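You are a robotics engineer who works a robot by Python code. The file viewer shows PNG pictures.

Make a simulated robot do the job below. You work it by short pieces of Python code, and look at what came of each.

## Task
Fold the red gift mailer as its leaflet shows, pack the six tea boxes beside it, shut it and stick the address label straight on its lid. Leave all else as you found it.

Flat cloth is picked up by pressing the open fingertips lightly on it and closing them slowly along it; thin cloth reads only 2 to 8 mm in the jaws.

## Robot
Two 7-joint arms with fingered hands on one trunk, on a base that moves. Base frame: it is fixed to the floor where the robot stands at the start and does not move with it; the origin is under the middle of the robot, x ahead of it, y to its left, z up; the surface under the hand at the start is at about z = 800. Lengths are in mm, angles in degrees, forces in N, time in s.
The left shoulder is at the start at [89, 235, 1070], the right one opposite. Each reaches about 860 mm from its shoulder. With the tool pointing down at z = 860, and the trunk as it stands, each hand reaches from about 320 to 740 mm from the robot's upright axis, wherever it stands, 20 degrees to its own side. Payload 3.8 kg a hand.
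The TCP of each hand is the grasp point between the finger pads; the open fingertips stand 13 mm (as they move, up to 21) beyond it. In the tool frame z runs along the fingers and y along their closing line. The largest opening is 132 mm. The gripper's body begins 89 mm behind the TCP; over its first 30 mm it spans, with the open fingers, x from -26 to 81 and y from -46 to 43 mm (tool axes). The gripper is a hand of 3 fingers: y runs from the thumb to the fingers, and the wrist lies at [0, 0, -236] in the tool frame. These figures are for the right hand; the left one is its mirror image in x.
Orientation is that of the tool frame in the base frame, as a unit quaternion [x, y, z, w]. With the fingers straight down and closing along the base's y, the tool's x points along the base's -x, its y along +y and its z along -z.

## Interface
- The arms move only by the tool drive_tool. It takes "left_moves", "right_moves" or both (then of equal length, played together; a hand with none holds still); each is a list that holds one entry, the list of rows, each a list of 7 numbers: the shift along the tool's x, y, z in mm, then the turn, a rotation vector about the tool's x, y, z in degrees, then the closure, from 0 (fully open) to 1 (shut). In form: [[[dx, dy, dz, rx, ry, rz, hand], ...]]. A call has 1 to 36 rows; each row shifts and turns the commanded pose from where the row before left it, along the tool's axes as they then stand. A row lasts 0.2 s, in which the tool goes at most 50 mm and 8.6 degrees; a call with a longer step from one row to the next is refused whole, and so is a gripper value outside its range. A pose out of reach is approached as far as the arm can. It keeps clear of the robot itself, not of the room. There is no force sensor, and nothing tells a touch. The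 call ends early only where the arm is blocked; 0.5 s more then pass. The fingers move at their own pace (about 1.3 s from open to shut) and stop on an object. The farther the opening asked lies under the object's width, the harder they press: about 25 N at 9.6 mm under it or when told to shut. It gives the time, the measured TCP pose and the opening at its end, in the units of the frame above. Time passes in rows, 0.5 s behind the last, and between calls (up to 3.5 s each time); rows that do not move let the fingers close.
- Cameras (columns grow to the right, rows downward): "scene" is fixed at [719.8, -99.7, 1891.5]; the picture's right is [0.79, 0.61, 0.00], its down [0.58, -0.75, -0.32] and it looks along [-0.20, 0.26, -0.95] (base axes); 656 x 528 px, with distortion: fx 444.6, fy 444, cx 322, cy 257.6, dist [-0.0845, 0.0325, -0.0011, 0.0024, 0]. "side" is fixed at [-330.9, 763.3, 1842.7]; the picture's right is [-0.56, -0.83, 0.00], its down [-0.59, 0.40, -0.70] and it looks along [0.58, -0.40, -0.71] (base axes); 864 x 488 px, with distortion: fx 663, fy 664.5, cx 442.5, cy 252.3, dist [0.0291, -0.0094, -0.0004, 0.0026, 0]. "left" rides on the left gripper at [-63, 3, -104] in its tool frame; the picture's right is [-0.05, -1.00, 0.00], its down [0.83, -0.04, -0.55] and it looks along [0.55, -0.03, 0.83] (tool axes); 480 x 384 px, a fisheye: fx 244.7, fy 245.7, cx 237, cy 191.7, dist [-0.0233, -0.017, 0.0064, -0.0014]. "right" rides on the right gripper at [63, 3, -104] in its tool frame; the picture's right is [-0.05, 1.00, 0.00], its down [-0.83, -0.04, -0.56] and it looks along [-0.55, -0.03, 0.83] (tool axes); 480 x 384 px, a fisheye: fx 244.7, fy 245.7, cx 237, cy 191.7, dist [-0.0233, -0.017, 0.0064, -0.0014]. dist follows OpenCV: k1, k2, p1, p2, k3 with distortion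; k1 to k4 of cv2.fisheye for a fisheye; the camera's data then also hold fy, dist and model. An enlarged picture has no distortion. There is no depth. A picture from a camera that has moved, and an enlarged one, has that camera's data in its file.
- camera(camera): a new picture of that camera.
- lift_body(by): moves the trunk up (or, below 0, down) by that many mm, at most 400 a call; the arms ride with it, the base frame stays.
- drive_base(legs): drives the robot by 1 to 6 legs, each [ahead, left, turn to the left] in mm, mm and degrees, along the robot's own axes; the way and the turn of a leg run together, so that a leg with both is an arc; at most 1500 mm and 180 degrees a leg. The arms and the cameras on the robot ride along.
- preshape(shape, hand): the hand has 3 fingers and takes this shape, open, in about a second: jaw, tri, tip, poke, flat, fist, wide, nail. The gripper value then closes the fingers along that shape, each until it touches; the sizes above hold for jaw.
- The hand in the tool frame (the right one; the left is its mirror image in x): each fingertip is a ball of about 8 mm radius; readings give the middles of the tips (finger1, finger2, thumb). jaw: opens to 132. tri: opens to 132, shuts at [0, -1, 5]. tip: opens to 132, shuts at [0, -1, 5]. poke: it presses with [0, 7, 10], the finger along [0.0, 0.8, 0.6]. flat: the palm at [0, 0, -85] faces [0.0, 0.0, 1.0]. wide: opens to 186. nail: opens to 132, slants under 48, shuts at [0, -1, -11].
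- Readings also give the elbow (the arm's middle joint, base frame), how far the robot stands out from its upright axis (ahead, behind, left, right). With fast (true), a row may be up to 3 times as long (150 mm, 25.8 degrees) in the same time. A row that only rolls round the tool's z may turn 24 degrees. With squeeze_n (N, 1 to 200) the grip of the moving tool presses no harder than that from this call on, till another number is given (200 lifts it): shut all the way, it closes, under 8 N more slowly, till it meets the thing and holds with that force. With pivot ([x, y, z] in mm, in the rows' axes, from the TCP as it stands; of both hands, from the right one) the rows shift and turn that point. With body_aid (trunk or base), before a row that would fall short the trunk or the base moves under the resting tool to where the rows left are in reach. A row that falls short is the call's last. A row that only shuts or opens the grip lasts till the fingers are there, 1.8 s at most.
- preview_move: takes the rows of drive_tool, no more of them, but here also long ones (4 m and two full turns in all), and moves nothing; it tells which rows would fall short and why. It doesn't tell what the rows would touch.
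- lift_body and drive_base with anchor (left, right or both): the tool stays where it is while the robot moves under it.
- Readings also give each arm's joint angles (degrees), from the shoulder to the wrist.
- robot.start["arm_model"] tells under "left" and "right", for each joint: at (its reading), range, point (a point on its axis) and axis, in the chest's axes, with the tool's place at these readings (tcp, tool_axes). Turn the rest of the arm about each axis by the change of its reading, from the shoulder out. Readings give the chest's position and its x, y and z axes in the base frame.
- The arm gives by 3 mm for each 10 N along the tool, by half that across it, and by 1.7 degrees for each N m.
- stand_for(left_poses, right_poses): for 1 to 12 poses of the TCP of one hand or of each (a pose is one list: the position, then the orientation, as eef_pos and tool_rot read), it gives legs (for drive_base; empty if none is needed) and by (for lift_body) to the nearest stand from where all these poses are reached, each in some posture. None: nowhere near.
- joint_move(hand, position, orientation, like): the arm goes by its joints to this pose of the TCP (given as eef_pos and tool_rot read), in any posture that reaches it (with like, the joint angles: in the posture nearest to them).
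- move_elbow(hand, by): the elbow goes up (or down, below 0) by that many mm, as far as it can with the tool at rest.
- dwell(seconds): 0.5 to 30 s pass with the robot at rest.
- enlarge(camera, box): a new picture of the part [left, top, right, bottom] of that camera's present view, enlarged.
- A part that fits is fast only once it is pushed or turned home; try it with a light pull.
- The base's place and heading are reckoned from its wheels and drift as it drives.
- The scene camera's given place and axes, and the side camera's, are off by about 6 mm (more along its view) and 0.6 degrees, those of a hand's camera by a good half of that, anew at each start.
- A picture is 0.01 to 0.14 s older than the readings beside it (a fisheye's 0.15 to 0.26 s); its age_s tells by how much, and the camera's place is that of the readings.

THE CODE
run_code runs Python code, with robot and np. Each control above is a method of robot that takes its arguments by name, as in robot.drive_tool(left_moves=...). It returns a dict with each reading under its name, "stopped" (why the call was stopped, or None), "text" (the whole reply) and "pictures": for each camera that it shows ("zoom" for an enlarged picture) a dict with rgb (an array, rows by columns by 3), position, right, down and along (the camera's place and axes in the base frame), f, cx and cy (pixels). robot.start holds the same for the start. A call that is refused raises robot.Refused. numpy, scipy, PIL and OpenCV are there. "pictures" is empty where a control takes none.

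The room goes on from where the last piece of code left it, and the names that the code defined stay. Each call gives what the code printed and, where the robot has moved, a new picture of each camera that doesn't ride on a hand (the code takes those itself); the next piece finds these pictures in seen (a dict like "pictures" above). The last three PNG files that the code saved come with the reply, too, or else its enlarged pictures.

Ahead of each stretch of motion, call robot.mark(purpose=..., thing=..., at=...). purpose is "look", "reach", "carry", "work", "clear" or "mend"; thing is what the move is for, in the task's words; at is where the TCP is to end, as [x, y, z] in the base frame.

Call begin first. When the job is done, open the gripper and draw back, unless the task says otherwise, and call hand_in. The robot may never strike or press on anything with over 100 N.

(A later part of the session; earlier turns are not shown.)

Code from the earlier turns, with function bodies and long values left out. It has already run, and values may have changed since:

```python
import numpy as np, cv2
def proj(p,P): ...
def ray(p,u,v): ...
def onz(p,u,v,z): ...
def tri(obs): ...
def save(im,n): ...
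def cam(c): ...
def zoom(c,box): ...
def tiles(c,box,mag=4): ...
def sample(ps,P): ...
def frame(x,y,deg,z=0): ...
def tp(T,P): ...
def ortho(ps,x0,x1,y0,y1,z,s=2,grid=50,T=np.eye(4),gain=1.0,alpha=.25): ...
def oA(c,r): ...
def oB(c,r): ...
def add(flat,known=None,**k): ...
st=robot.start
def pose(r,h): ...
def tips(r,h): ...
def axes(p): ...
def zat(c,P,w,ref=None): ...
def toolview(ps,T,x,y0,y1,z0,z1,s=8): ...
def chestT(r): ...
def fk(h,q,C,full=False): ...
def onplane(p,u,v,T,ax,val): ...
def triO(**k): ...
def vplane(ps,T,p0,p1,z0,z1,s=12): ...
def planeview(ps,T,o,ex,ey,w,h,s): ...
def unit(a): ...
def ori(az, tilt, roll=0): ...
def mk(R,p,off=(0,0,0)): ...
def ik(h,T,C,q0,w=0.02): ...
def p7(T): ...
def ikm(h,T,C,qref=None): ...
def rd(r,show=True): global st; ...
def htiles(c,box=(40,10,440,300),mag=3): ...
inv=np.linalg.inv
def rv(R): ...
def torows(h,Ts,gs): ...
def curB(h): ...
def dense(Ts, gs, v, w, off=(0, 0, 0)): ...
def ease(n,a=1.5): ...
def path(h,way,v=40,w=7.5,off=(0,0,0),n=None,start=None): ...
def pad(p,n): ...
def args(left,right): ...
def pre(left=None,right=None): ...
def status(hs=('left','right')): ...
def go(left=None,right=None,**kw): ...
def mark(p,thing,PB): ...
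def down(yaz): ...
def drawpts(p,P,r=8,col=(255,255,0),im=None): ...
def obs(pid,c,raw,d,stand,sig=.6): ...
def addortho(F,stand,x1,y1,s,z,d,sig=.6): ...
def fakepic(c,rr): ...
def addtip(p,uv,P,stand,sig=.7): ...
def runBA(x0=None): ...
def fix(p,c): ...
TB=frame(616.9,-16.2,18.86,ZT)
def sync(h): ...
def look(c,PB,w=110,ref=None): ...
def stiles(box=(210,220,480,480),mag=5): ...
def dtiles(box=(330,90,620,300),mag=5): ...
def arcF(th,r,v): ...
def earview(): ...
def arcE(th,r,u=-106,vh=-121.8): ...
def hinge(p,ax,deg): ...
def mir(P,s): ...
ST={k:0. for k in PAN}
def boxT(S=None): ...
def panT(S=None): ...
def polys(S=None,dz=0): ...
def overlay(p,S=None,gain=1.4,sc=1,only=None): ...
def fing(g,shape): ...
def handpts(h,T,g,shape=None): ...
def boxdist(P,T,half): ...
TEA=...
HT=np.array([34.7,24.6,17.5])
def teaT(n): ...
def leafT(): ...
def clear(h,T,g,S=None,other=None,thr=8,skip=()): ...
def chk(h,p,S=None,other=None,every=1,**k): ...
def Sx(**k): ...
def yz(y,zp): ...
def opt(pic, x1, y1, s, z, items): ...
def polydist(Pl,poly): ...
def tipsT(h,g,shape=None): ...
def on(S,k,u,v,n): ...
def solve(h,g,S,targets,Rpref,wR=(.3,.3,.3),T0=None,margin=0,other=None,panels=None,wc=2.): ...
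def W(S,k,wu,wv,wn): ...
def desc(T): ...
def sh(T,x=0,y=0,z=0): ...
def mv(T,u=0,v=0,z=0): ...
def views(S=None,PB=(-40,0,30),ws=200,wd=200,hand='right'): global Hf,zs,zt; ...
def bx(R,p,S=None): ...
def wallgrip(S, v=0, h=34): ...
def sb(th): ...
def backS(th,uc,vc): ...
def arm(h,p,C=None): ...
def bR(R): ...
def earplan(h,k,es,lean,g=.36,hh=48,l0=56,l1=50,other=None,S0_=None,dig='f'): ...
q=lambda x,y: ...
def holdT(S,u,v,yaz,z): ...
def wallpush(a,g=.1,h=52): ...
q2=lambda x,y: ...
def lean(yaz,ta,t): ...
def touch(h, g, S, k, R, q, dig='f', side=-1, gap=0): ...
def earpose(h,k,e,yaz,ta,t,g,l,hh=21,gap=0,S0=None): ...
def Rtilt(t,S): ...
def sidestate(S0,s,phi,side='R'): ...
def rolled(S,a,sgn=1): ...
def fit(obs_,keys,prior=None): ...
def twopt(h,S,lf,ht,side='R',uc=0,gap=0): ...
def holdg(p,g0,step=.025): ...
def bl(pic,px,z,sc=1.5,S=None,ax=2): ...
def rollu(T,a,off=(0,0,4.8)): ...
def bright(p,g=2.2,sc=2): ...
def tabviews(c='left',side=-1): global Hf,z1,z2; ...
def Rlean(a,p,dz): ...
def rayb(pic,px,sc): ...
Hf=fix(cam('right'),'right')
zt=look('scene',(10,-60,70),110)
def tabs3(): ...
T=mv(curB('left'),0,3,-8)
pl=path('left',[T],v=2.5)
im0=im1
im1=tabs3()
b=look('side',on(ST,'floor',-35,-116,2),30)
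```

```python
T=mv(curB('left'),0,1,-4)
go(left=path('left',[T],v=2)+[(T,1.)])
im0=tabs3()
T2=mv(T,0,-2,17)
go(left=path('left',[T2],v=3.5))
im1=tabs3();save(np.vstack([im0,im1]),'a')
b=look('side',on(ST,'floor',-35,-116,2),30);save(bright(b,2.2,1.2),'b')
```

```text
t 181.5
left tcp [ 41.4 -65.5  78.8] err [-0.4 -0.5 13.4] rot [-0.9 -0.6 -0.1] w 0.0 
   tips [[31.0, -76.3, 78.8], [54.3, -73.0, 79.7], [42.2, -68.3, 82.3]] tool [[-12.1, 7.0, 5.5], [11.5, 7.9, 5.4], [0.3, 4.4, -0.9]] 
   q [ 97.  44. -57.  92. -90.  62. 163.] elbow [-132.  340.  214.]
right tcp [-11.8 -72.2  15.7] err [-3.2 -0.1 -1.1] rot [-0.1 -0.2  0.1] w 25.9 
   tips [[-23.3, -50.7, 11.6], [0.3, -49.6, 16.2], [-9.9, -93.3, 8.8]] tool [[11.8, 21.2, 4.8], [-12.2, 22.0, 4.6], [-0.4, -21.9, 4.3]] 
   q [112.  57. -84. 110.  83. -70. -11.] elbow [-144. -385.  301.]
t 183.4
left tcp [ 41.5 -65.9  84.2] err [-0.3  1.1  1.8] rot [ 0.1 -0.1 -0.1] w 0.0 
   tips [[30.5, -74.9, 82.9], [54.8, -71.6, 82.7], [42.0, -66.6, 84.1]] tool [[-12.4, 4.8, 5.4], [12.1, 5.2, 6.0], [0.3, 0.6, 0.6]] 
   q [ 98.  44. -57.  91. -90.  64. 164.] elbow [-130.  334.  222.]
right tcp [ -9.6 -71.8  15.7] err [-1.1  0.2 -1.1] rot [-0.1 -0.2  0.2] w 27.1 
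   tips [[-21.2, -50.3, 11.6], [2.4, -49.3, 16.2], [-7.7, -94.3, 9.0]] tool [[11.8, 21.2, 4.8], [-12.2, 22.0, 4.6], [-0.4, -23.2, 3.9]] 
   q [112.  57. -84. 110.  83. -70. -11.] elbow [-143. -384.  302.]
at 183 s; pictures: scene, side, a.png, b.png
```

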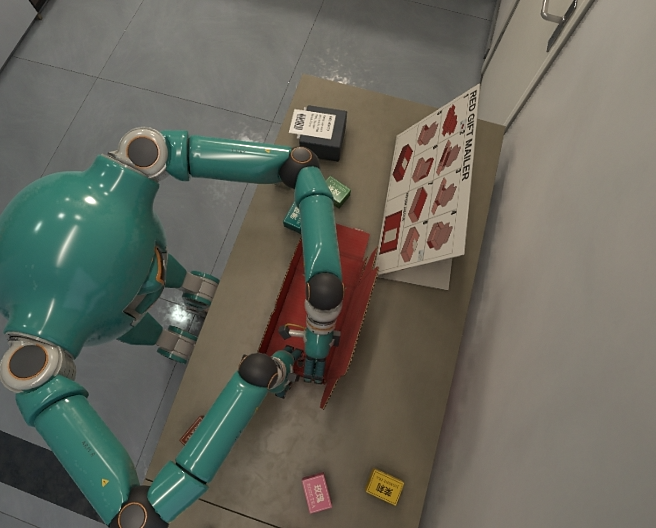

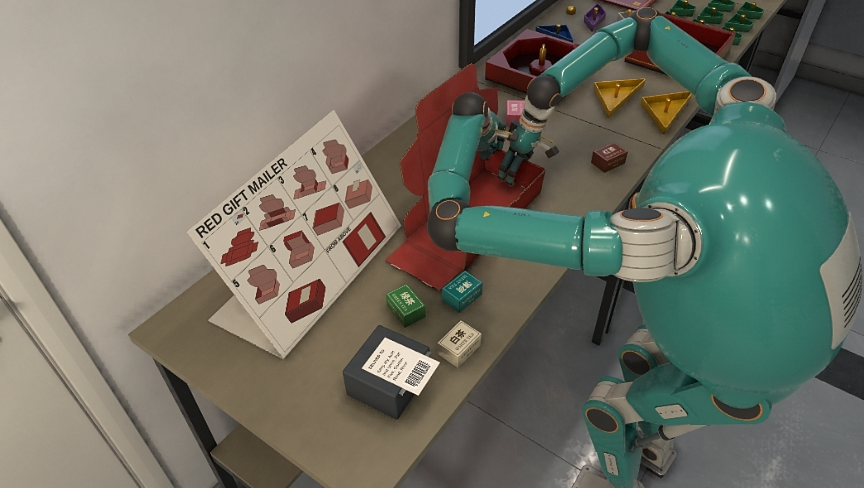

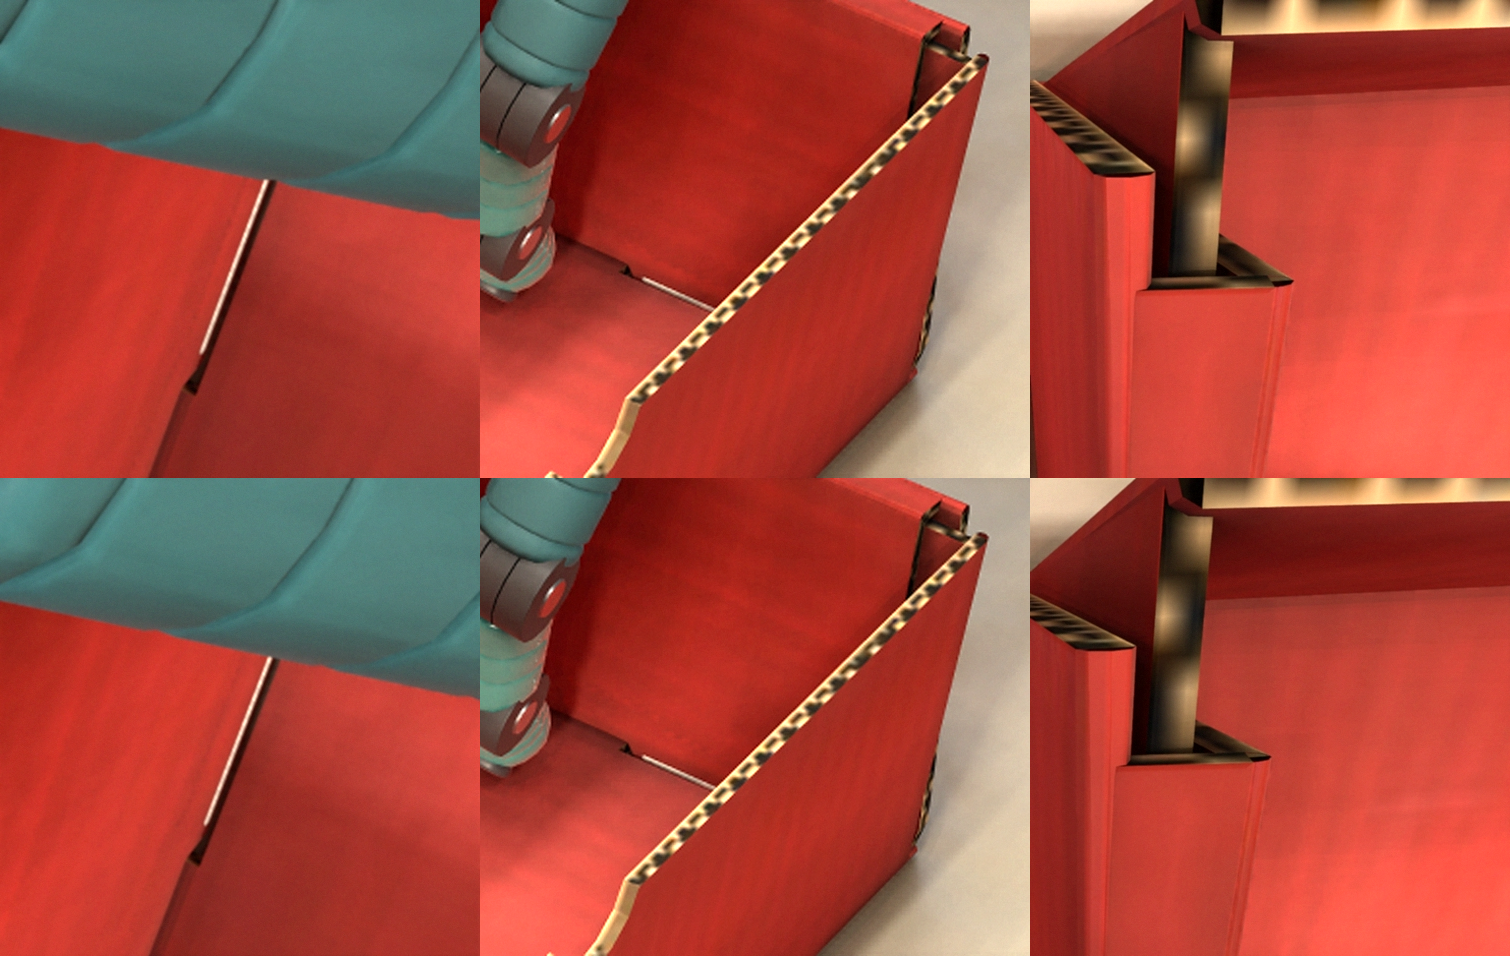

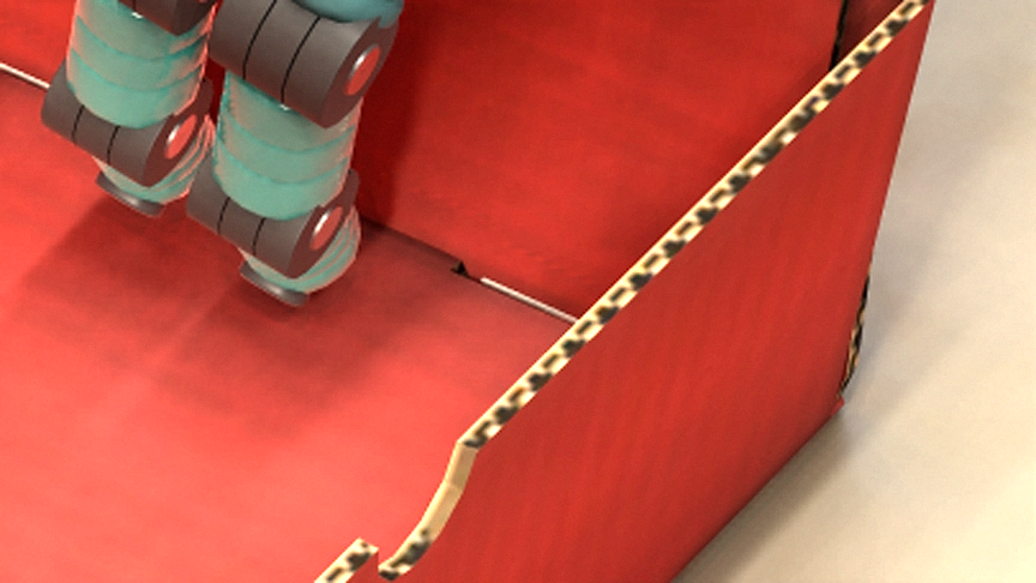

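```python
ST.update(F=87,B=86,eFR=90,eBR=90,lid=-2)
C=chestT(st)
def earposeS(h,k,e,yaz,ta,t,g,l,hh,S0):
    S=dict(S0);S[k]=e;s=1 if k[2]=='L' else -1;su=1 if k[1]=='B' else -1
    T,n,p=touch(h,g,S,k,boxT(S)[:3,:3]@lean(yaz,ta,t),(su*(79.8+hh),s*(120.2+l)));return T,S,n,p
def wallgripR(S,v=-25,h=42):
    Tk=panT(S)['F'];return mk(yz(-Tk[:3,2],Tk[:3,0]),tp(Tk,[-79.8-h,v,-1.1]),[0,-.5,5])
for S3 in (Sx(u=-34,v=-95,yaw=-18),Sx(u=-25,v=-90,yaw=-22)):
    GRr=(wallgripR(S3),1.);print('R',desc(GRr[0]),[x.round() for x in ikm('right',TB@GRr[0],C)],clear('right',*GRr,S3,thr=20,skip=('F','floor'),other=(mv(curB('left'),0,300,200),1)))
    for k,E in (('eFL',[(0,268,0,10,61,.28,17),(50,265,0,9,55,0,22),(100,254,-20,3,53,0,23),(141,242,160,2,57,0,23)]),('eBL',[(0,270,180,11,61,.28,17),(50,274,180,9,55,0,22),(100,282,200,3,53,0,23),(141,286,0,6,57,0,23)])):
        for e,ya,ta,t,l,g,hh in E:
            T,S,n,p=earposeS('left',k,e,ya,ta,t,g,l,hh,S3)
            print(k,e,T[:3,3].round(),n,p,clear('left',T,g,S,other=GRr,thr=28,skip=(k,'SL','TL','IL','table','floor','F','B')),[x.round() for x in ikm('left',TB@T,C)])
```

```text
R tcp [-121.  -93.   48.] tilt 3 toward -18 yaz 162 [array([  97.,   53.,  -59.,  126.,   85., -100.,  -69.])] {}
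eFL 0 [-57. 162.  22.] f2tip [-98. 181. -10.] {} [array([  84.,   66.,  -52.,  124., -104.,   92.,  145.])]
eFL 50 [ -2. 151.  31.] f2tip [-103.  184.  -10.] {} [array([  89.,   60.,  -53.,  111., -103.,   93.,  134.])]
eFL 100 [20. 92. 32.] f2tip [-103.  185.  -10.] {} [array([  96.,   48.,  -56.,   95., -101.,   97.,  122.])]
eFL 141 [14. 48. 31.] f1tip [-104.  166.  -10.] {} [array([ 100.,   39.,  -59.,   87., -100.,  101.,  112.])]
eBL 0 [138.  98.  21.] f1tip [ 98. 181. -10.] {'dL:f1p': 27.7, 'dL:palm': 26.5} []
eBL 50 [ 86. 123.  31.] f1tip [103. 184. -10.] {'leaf:thtip': 10.7, 'leaf:thd': 12.8, 'leaf:thm': 19.5} [array([ 103.,   37.,  -58.,   61., -100.,  105.,  120.])]
eBL 100 [38. 86. 32.] f1tip [103. 185. -10.] {} [array([ 99.,  42., -57.,  83., -98., 101., 144.])]
eBL 141 [26. 52. 30.] f2tip [105. 167. -10.] {} [array([  98.,   42.,  -58.,   94., -105.,   96.,  157.])]
R tcp [-112.  -82.   48.] tilt 3 toward -22 yaz 158 [array([  98.,   51.,  -60.,  123.,   85., -101.,  -66.])] {}
eFL 0 [-30. 168.  22.] f2tip [-98. 181. -10.] {} [array([  85.,   65.,  -51.,  118., -104.,   91.,  135.])]
eFL 50 [ 25. 153.  31.] f2tip [-103.  184.  -10.] {} [array([  90.,   59.,  -53.,  104., -103.,   92.,  125.])]
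eFL 100 [42. 92. 32.] f2tip [-103.  185.  -10.] {} [array([  97.,   46.,  -56.,   89., -101.,   97.,  114.])]
eFL 141 [33. 49. 31.] f1tip [-104.  166.  -10.] {} [array([ 101.,   38.,  -59.,   82., -100.,  101.,  104.])]
eBL 0 [160.  91.  21.] f1tip [ 98. 181. -10.] {'dL:f1p': 27.7, 'dL:palm': 26.5} []
eBL 50 [110. 119.  31.] f1tip [103. 184. -10.] {'leaf:thtip': 19.3, 'leaf:thd': 19.8, 'leaf:thm': 22.5} [array([ 106.,   33.,  -58.,   49., -102.,  104.,  110.])]
eBL 100 [59. 86. 32.] f1tip [103. 185. -10.] {} [array([101.,  40., -57.,  76., -99., 101., 136.])]
eBL 141 [45. 52. 30.] f2tip [105. 167. -10.] {} [array([  99.,   41.,  -58.,   89., -105.,   95.,  150.])]
at 183 s; pictures: none, as the robot has not moved
```

```python
EFL=[(0,264,0,10,61,.28,17),(25,264,0,10,59,.2,19),(50,262,0,9,55,0,22),(75,258,-10,6,53,0,23),(100,254,-20,3,53,0,23),(120,248,-30,0,55,0,23),(141,242,160,2,57,0,23)]
EBL=[(0,270,180,10,61,.36,17),(25,271,180,10,59,.3,19),(50,274,180,9,55,.1,22),(75,278,190,6,53,0,23),(100,281,200,2,53,0,23),(120,283,0,3,55,0,23),(141,284,0,7,57,0,23)]
for u0,v0,yw in ((-45,-100,-6),(-45,-115,-8),(-50,-110,-10),(-40,-125,-8)):
    S3=Sx(u=u0,v=v0,yaw=yw)
    GRr=(wallgripR(S3),1.);print((u0,v0,yw),'R',[x.round() for x in ikm('right',TB@GRr[0],C)],clear('right',*GRr,S3,thr=30,skip=('F','floor'),other=(mv(curB('left'),0,300,200),1)),'black gap',round(float(boxdist(np.array([on(S3,'floor',-83,-126,20)]),teaT('black'),HT)[0])))
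    for k,E in (('eFL',[EFL[0],EFL[6]]),('eBL',[EBL[0],EBL[1],EBL[2],EBL[6]])):
        for e,ya,ta,t,l,g,hh in E:
            T,S,n,p=earposeS('left',k,e,ya,ta,t,g,l,hh,S3)
            if e==0: T=mv(T,12 if k=='eBL' else -10,0,0)
            print('  ',k,e,T[:3,3].round(),n,clear('left',T,g,S,other=GRr,thr=30,skip=(k,'SL','TL','IL','table','floor','F','B','dL')),[x.round()[[3,6]] for x in ikm('left',TB@T,C)])
```

```text
(-45, -100, -6) R [array([  95.,   58.,  -57.,  131.,   86., -100.,  -82.])] {} black gap 32
   eFL 0 [-128.  146.   23.] f2tip {} [array([138., 168.])]
   eFL 141 [-28.  50.  31.] f1tip {} [array([ 98., 131.])]
   eBL 0 [ 95. 120.  21.] f1tip {} [array([ 54., 124.])]
   eBL 25 [ 55. 128.  25.] f1m {} [array([ 71., 134.])]
   eBL 50 [ 27. 131.  31.] f1m {} [array([ 82., 143.])]
   eBL 141 [-15.  57.  30.] f2tip {} [array([104., 171.])]
(-45, -115, -8) R [array([ 94.,  60., -56., 132.,  86., -99., -81.])] {} black gap 19
   eFL 0 [-119.  133.   23.] f2tip {} [array([136., 166.])]
   eFL 141 [-23.  34.  31.] f1tip {} [array([ 95., 129.])]
   eBL 0 [102. 100.  21.] f1tip {} [array([ 48., 120.])]
   eBL 25 [ 63. 110.  25.] f1m {} [array([ 67., 132.])]
   eBL 50 [ 35. 114.  31.] f1m {} [array([ 78., 141.])]
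   eBL 141 [-9. 41. 30.] f2tip {} [array([102., 171.])]
(-50, -110, -10) R [array([  94.,   58.,  -57.,  132.,   86., -100.,  -77.])] {} black gap 24
   eFL 0 [-115.  140.   23.] f2tip {} [array([135., 162.])]
   eFL 141 [-22.  38.  31.] f1tip {} [array([ 95., 127.])]
   eBL 0 [105. 100.  21.] f1tip {} [array([ 47., 118.])]
   eBL 25 [ 66. 111.  25.] f1m {} [array([ 66., 129.])]
   eBL 50 [ 38. 116.  31.] f1m {} [array([ 78., 139.])]
   eBL 141 [-9. 44. 30.] f2tip {} [array([102., 171.])]
(-40, -125, -8) R [array([ 93.,  62., -55., 131.,  86., -99., -83.])] {} black gap 12
   eFL 0 [-114.  123.   23.] f2tip {} [array([134., 166.])]
   eFL 141 [-18.  24.  31.] f1tip {} [array([ 92., 129.])]
   eBL 0 [107.  90.  21.] f1tip {} [array([ 44., 119.])]
   eBL 25 [ 68. 100.  25.] f1m {} [array([ 64., 131.])]
   eBL 50 [ 40. 104.  31.] f1m {} [array([ 76., 141.])]
   eBL 141 [-4. 31. 30.] f2tip {} [array([ 99., 171.])]
at 183 s; pictures: none, as the robot has not moved
```

```python
S3=Sx(u=-45,v=-95,yaw=-8)
EBL=[(0,268,180,10,61,.36,17),(25,268,180,11,59,.25,19),(50,270,180,10,55,.05,22),(75,272,190,6,53,0,23),(100,274,200,2,53,0,23),(120,274,0,4,56,0,23),(141,274,0,9,60,0,23)]
T0L=earposeS('left','eFL',*EFL[0],S3)[0]
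LW=mv(T0L,-10,10,85)
L0=curB('left')
pl=[(mv(L0,0,1,8),1.)];pl+=path('left',[(mv(L0,-10,70,35),.9),(mk(lean(262,-60,10),[-60,150,125]),.5),(LW,.28)],v=34,w=7,start=pl[-1])
R0=curB('right');GR0=wallgripR(ST,-15,42)
pr=[(R0,.7),(R0,.62),(R0,.62)]+path('right',[(mk(lean(92,60,5),[-10,-72,60]),.62),(mk(down(100),[-15,-68,98]),.62),(mk(down(140),[-60,-20,104]),.6),(GR0@sh(np.eye(4),0,0,-56),.58),(GR0,.58)],v=32,w=8.2,start=(R0,.62))
print(len(pl),len(pr));chk('left',pl[2:],thr=10,other=pr[2:]);print('R');chk('right',pr[3:],thr=8,other=pl[3:])
print(arm('right',pr)[-1],arm('left',pl)[-1]);pre(pad(pl,len(pr)),pr)
```

```text
139 19
R
(array([119.,  37., -80., 106.,  91., -85., -85.]), array([-109., -267.,  310.]), np.float64(0.0)) (array([169., -22., -77.,  51.,  46.,  -5.,  74.]), array([-336.,  -55.,  413.]), np.float64(3299.7))
Traceback (most recent call last):
  File "code139", line 10, in <module>
    print(arm('right',pr)[-1],arm('left',pl)[-1]);pre(pad(pl,len(pr)),pr)
                                                  ~~~^^^^^^^^^^^^^^^^^^^^
  File "code22", line 44, in pre
    r=robot.preview_move(**args(left,right));print(r['text'][:700]);return r
Refused: the rows must be a list of 1 to 36 entries
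at 183 s; pictures: none, as the robot has not moved
```

```python
def EP(k,E,S0):
    e,ya,ta,t,l,g,hh=E;T,S,n,p=earposeS('left',k,e,ya,ta,t,g,l,hh,S0);return T,g,S,n
T0L=EP('eFL',EFL[0],S3)[0]
LW=mv(T0L,-10,10,85);print(desc(LW))
pl=[(mv(L0,0,1,8),1.)];pl+=path('left',[(mv(L0,-10,70,35),.9),(mk(lean(262,-60,10),[-60,160,125]),.5),(mv(LW,0,20,10),.28)],v=34,w=7,start=pl[-1])
print(len(pl),len(pr));chk('left',pl[2:],thr=15,other=pr[2:]);print('R');chk('right',pr[3:],thr=8,other=pl[3:])
print(arm('right',pr)[-1],arm('left',pl)[-1]);pre(pad(pl,len(pr)),pr)
```

```text
tcp [-119.  163.  108.] tilt 10 toward -8 yaz -104
13 19
0 {'lid:box': 10.4, 'tuck:box': 10.4}
R
(array([119.,  37., -80., 106.,  91., -85., -85.]), array([-109., -267.,  310.]), np.float64(0.0)) (array([101.,  79., -53., 136., -85.,  93., 158.]), array([-223.,  479.,  312.]), np.float64(0.0))
every row is in reach
left fingertips at the last pose, as now bent (base frame): [[435.0, 114.0, 912.0], [458.0, 116.0, 915.0], [445.0, 119.0, 918.0]]
right fingertips at the last pose, as now bent (base frame): [[499.0, -37.0, 844.0], [491.0, -14.0, 844.0], [537.0, -11.0, 847.0]]
at 183 s; pictures: scene, side
```

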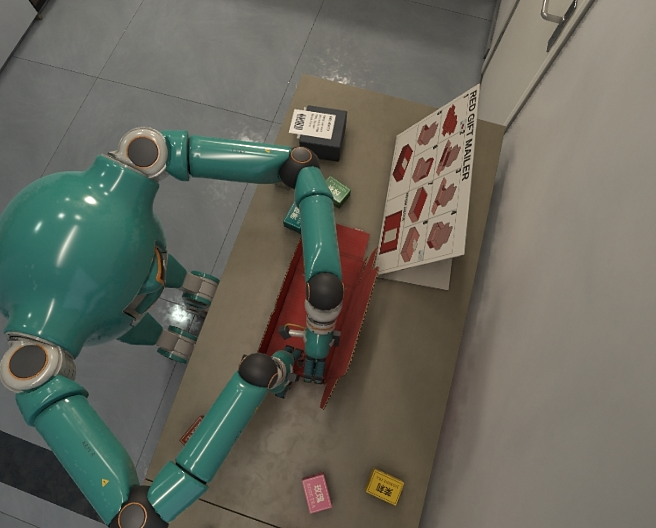

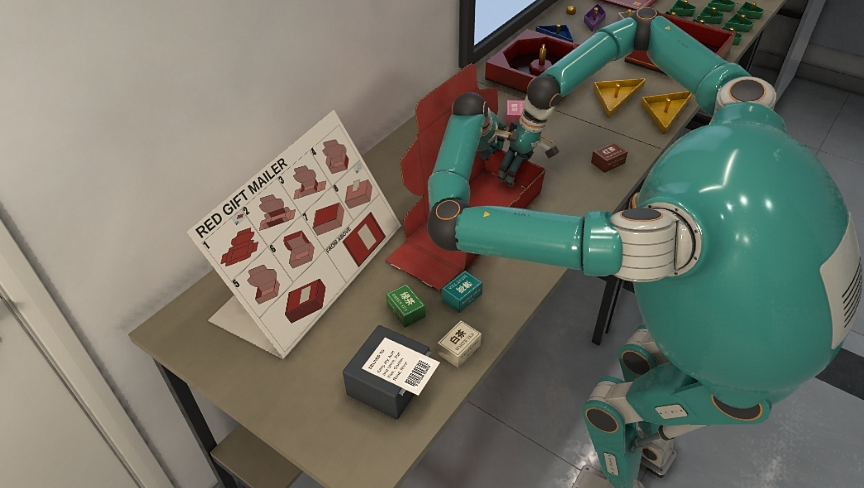

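```python
mark('clear','right side wall of the mailer',pl[-1][0])
go(left=pl)
b=look('side',on(ST,'floor',0,-116,20),70);save(bright(b,2.,1.2),'b')
```

```text
t 186.5
left tcp [-117.4  183.4  115.9] err [ 1.5  0.2 -1.9] rot [ 0.2 -0.3 -0.3] w 90.5 
   tips [[-141.0, 132.6, 108.0], [-118.8, 127.4, 110.7], [-102.9, 236.9, 112.3]] tool [[-11.4, 55.2, 4.7], [11.6, 54.7, 6.1], [0.0, -55.3, 4.9]] 
   q [104.  79. -53. 136. -83.  94. 158.] elbow [-223.  478.  306.]
right tcp [ -9.8 -71.9  15.7] err [-1.2  0.1 -1.1] rot [-0.2 -0.1  0.1] w 26.9 
   tips [[-21.3, -50.4, 11.6], [2.3, -49.4, 16.1], [-8.5, -93.3, 9.0]] tool [[11.8, 21.2, 4.8], [-12.2, 22.0, 4.6], [0.2, -22.1, 4.0]] 
   q [114.  58. -84. 111.  84. -71. -11.] elbow [-142. -384.  295.]
at 186 s; pictures: scene, side, b.png
```

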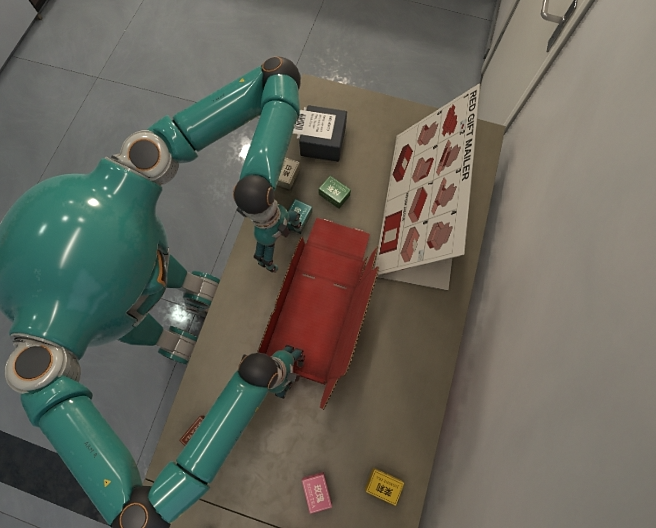

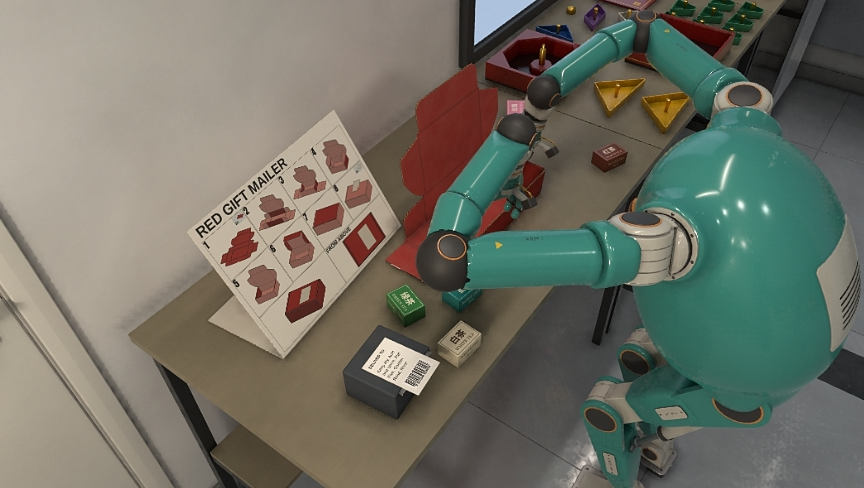

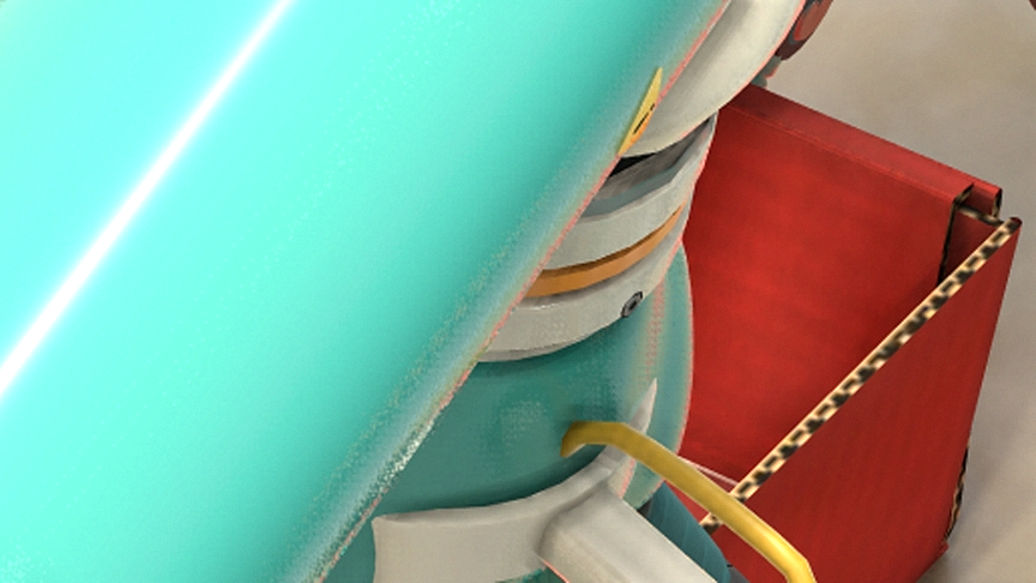

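```python
mark('reach','front wall of the mailer',GR0)
go(right=pr[1:])
views(ST,PB=(-20,40,30),ws=280,wd=260,hand='right')
```

```text
t 191.5
left tcp [-116.7  183.1  117.5] err [ 2.2 -0.1 -0.3] rot [ 0.  -0.1 -0.1] w 93.8 
   tips [[-140.1, 132.3, 109.9], [-117.8, 127.1, 112.5], [-102.1, 237.4, 114.6]] tool [[-11.4, 55.2, 4.7], [11.6, 54.7, 6.1], [0.2, -56.1, 4.1]] 
   q [104.  80. -53. 136. -83.  94. 158.] elbow [-223.  477.  306.]
right tcp [-98.1  32.   48.3] err [-3.4  0.6  0.4] rot [-0.1  0.1 -0.2] w 54.8 
   tips [[-133.4, 20.0, 41.6], [-133.0, 44.3, 41.2], [-61.9, 31.5, 46.2]] tool [[11.8, 35.7, 4.9], [-12.5, 35.1, 5.3], [0.8, -36.1, 3.9]] 
   q [121.  37. -78. 107.  93. -86. -84.] elbow [-107. -268.  302.]
at 192 s; pictures: scene, side, a.png, b.png, c.png
```

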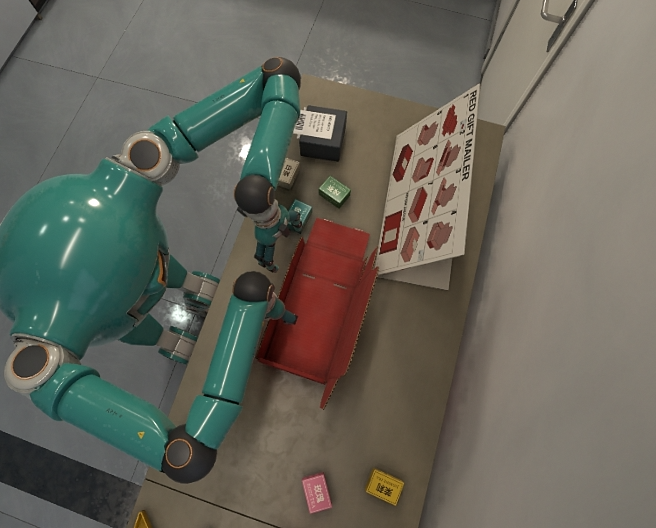

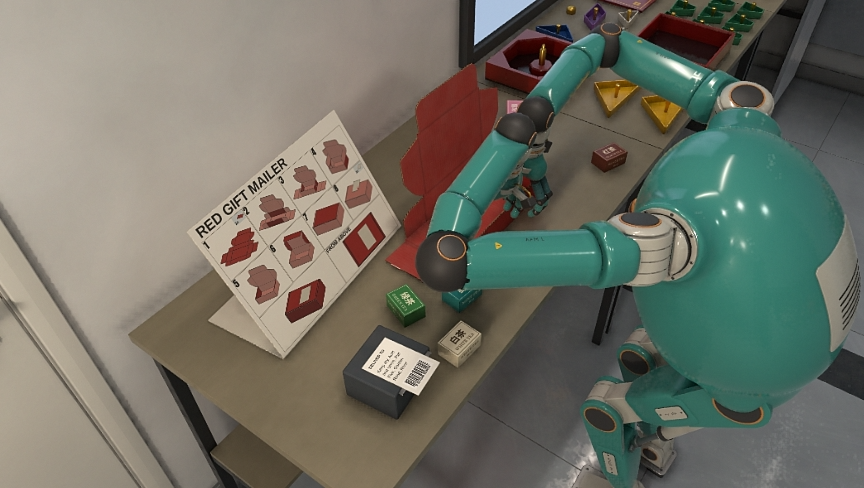

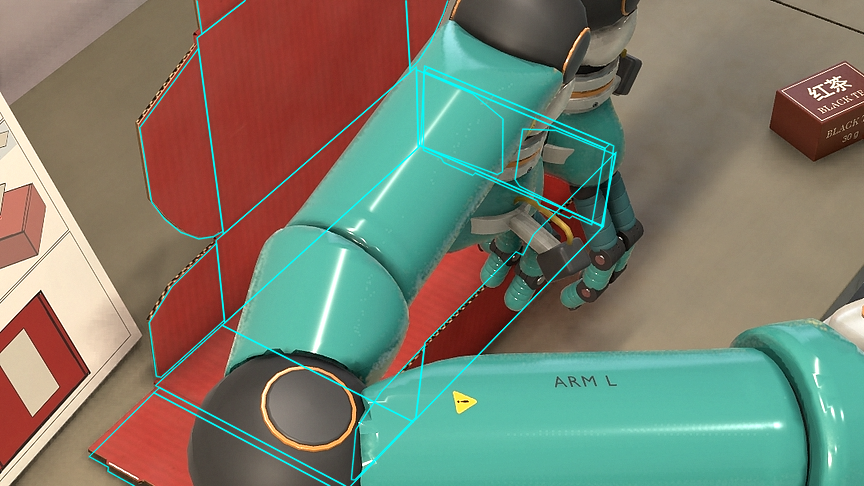

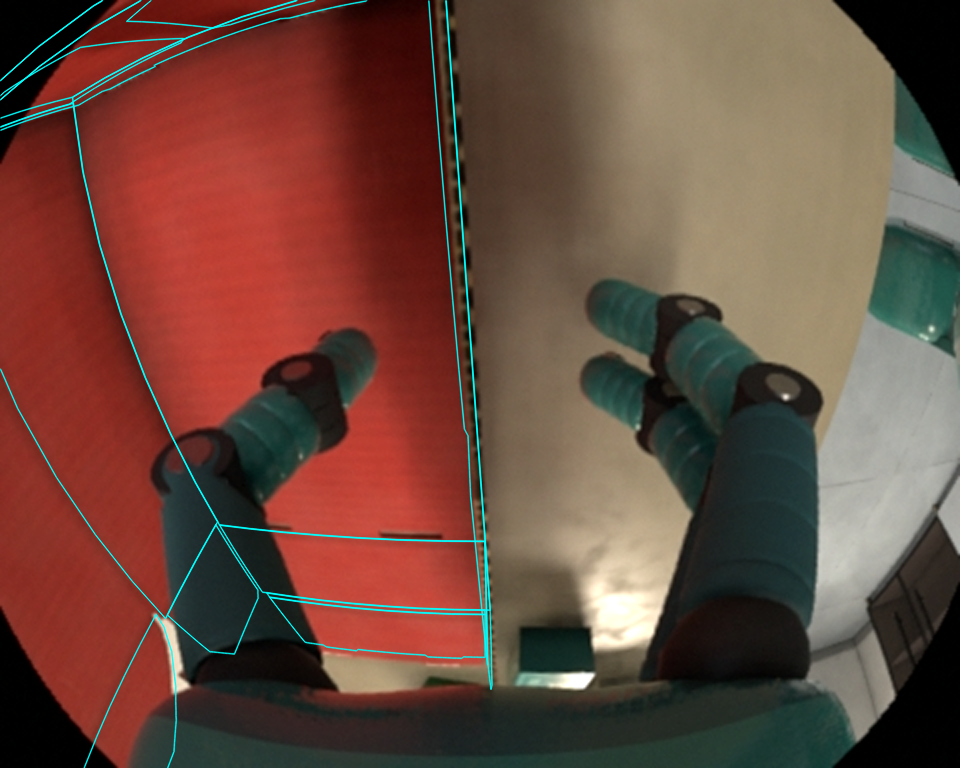

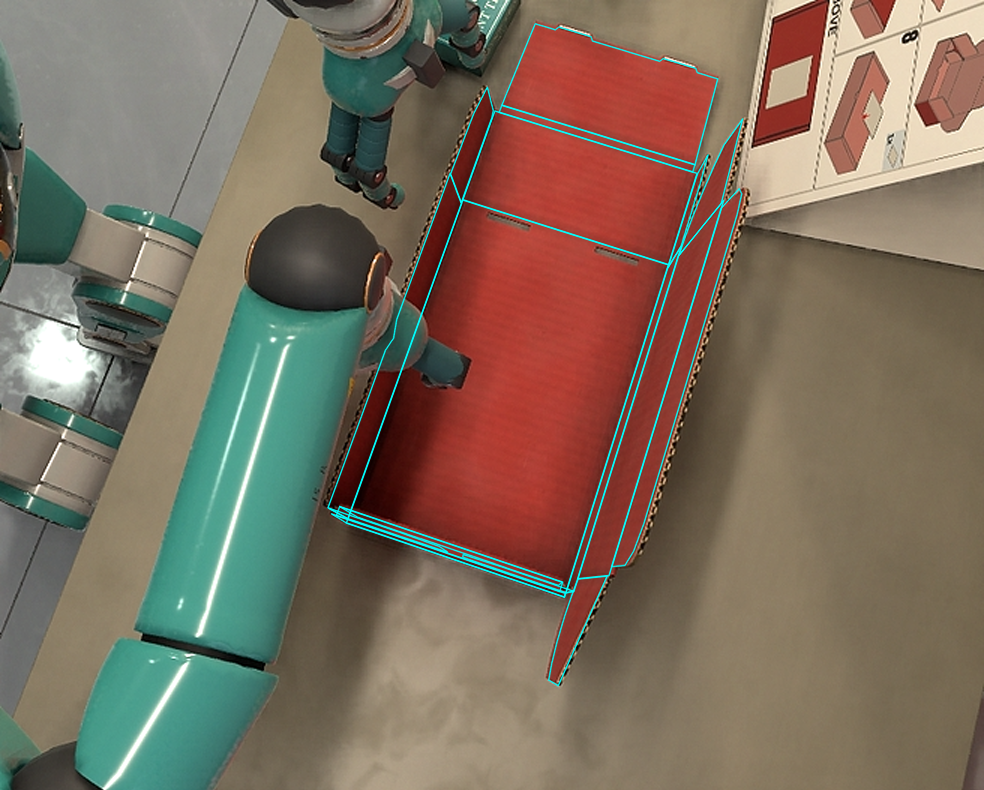

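```python
ST.update(F=85.5,B=85,lid=-1.5)
G1=mv(curB('right'),2,0,0)
S3=Sx(u=-45,v=-95,yaw=-8)
GRel=inv(boxT(ST))@G1
mark('carry','red mailer, slid clear of the leaflet',boxT(S3)@GRel)
pr=[(G1,.75),(G1,1.)]+path('right',[mv(boxT(Sx(u=-14,v=25,yaw=-1))@GRel,0,0,4),mv(boxT(S3)@GRel,0,3,4),mv(boxT(S3)@GRel,0,0,-7)],v=22,w=3,start=(G1,1.))
go(right=pr,squeeze_n=45)
ST.update(S3)
views(ST,PB=(-40,-40,30),ws=280,wd=260,hand='left')
```

```text
t 195.9
left tcp [-118.   183.6  118.9] err [0.9 0.4 1.1] rot [ 0.1 -0.2 -0.2] w 93.8 
   tips [[-141.5, 132.8, 111.1], [-119.2, 127.6, 113.8], [-103.4, 237.8, 116.1]] tool [[-11.4, 55.2, 4.7], [11.6, 54.7, 6.1], [0.2, -56.1, 4.1]] 
   q [106.  80. -54. 136. -82.  94. 158.] elbow [-226.  481.  306.]
right tcp [-130.6  -97.8   47.1] err [-2.5  0.7  6.2] rot [ 0.3 -0.3  0.1] w 0.1 
   tips [[-138.3, -109.2, 42.6], [-134.2, -84.7, 42.3], [-123.2, -98.4, 44.5]] tool [[12.4, 6.3, 4.1], [-12.5, 5.6, 4.6], [-0.4, -7.3, 3.0]] 
   q [119.  62. -80. 130.  94. -83. -78.] elbow [-153. -391.  317.]
at 196 s; pictures: scene, side, a.png, b.png, c.png
```

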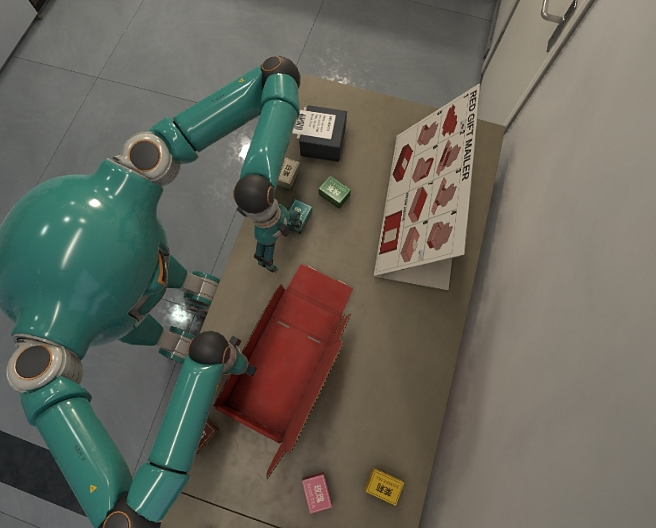

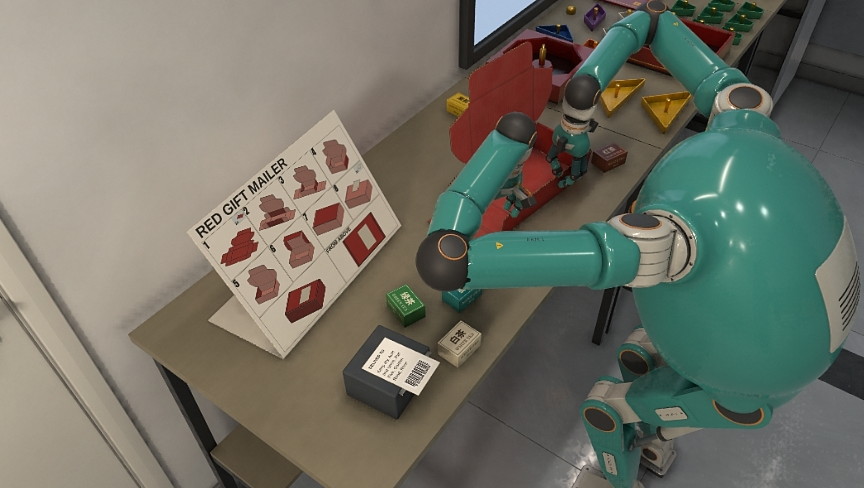

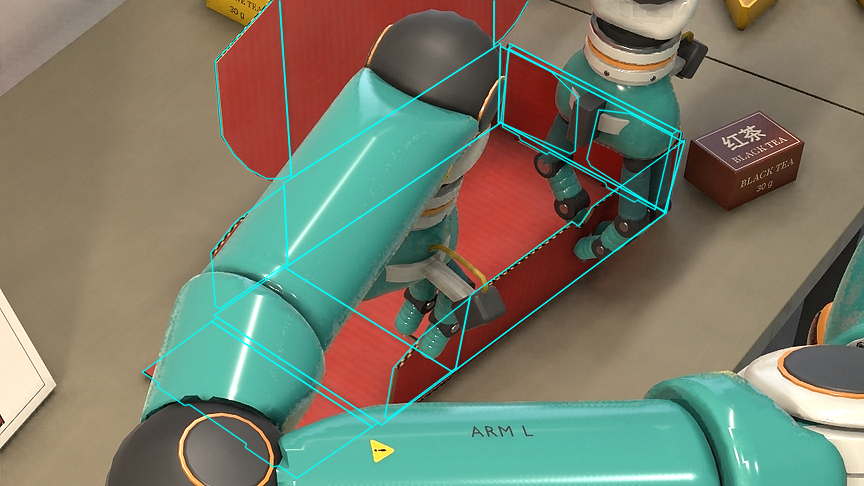

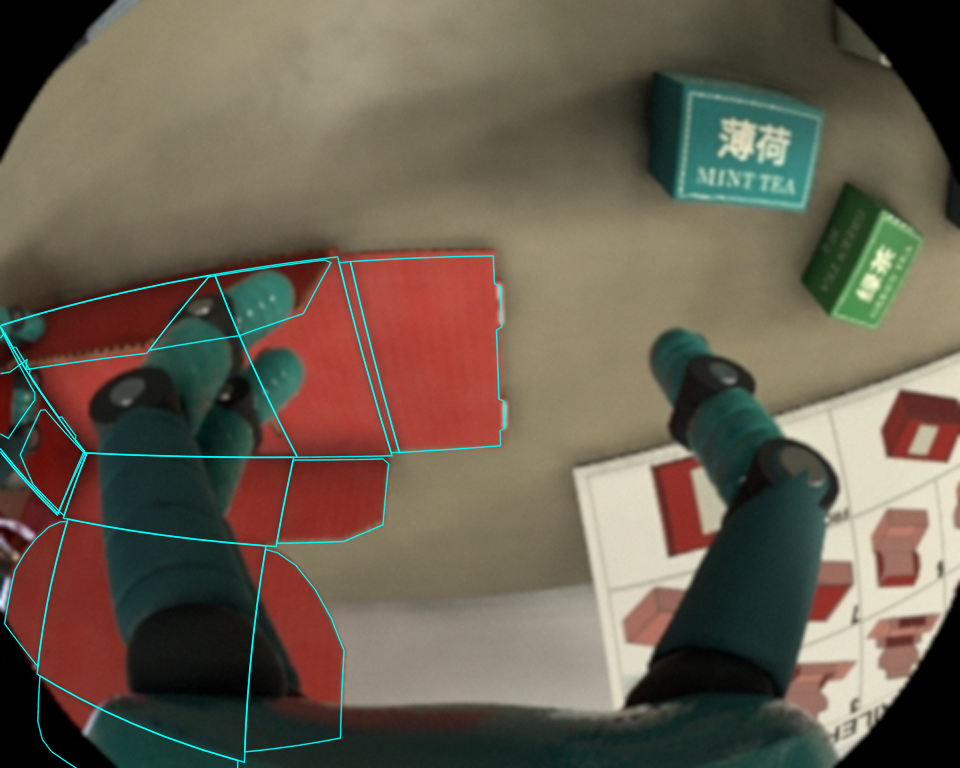

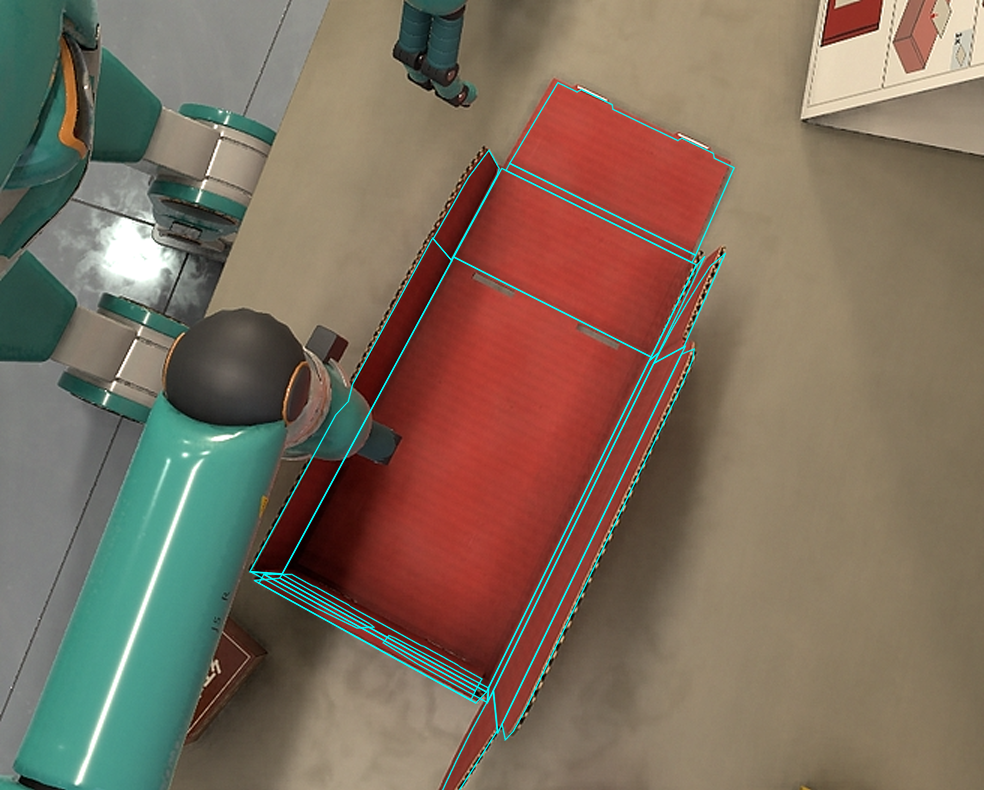

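```python
fit([(zt,'floor',(-42,117),q(494,284)),(zt,'floor',(42,117),q(597,335)),(zt,'IL',(-73.3,274.3),q(554,78)),(zt,'IL',(73.3,274.3),q(732,165)),(zt,'eFL',(-133.6,195,-1),q(484,148)),(zt,'F',(-151.7,-120.2,-1),q(250,571)),(Hf,'IL',(-73.3,274.3),q2(494,251)),(Hf,'IL',(73.3,274.3),q2(502,444))],['u','v','yaw','F'])
def teafit(pic,pts,sc):
    P=np.array([onplane(pic,(x+.5)/sc-.5,(y+.5)/sc-.5,TB,2,33.8) for x,y in pts]);c=P.mean(0)
    e1=(P[1]-P[0]+P[2]-P[3])/2;e2=(P[3]-P[0]+P[2]-P[1])/2
    if np.linalg.norm(e1)<np.linalg.norm(e2): e1,e2=e2,e1
    a1=np.degrees(np.arctan2(e1[1],e1[0]));a2=np.degrees(np.arctan2(e2[1],e2[0]));d=(a2-a1)%180-90
    return [round(float(x),1) for x in (c[0],c[1],a1+d/3)],np.linalg.norm(e1).round(1),np.linalg.norm(e2).round(1),round(d,1)
print(teafit(Hf,[(684,81),(823,112),(806,211),(676,201)],2))
zg=look('scene',(-62,413,34),50);zm=look('scene',(-135,302,34),50)
save(bright(zg,1.4,1),'a');save(bright(zm,1.4,1),'b')
KF=[];SSF=[]
for E in EFL:
    T,g,S,n=EP('eFL',E,ST);KF.append((T,g));SSF.append(S);print(E[0],n,clear('left',T,g,S,thr=20,skip=('eFL','SL','TL','IL','table','floor')))
print(TEA)
```

```text
{'u': -45.9, 'v': -93.6, 'yaw': -7.6, 'F': 86.3} res [-0.3  0.8  0.6  1.5  0.3  1.1 -0.6 -1.   1.2 -0.6 -0.3 -0.7  0.1 -0.5  0.4 -0.9]
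([-132.8, 305.1, 83.0], np.float64(69.8), np.float64(50.6), np.float64(1.8))
0 f2tip {}
25 f2tip {}
50 f2tip {}
75 f2tip {}
100 f2tip {}
120 f1tip {}
141 f1tip {}
{'jasmine': [267, -243.5, -5.5, 0], 'rose': [127, -302, -56, 0], 'black': [-166, -278, -110.5, 0], 'mint': [-123, 302, 90, 0], 'white': [-204, 416, 88, 0], 'green': [-62, 396, -24, 0]}
at 196 s; pictures: a.png, b.png
```

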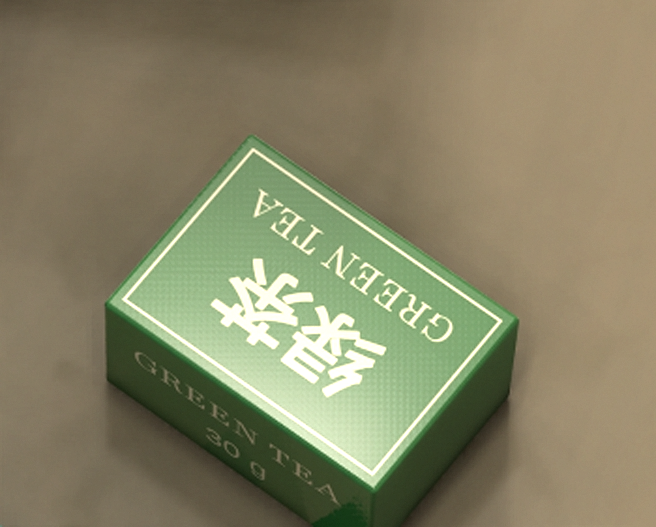

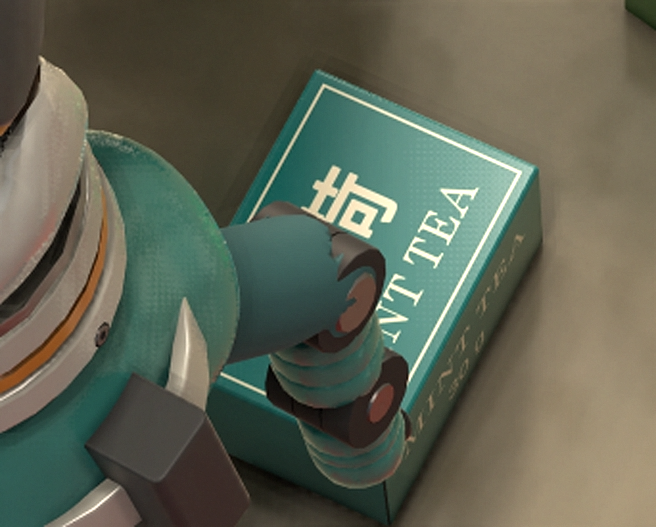

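```python
g_,*rest=teafit(zg,[(250,135),(519,319),(373,492),(106,303)],1);print(g_,rest)
TEA['green']=g_+[0];TEA['mint']=[-133,305,83,0]
zr=look('right',on(ST,'floor',-40,220,0),90);save(overlay(zr,ST,gain=2,sc=2,only=['SL','IL','eFL','eBL']),'a')
```

```text
[-62.9, 401.7, -19.2] [np.float64(69.2), np.float64(49.0), np.float64(-0.1)]
at 196 s; pictures: a.png
```

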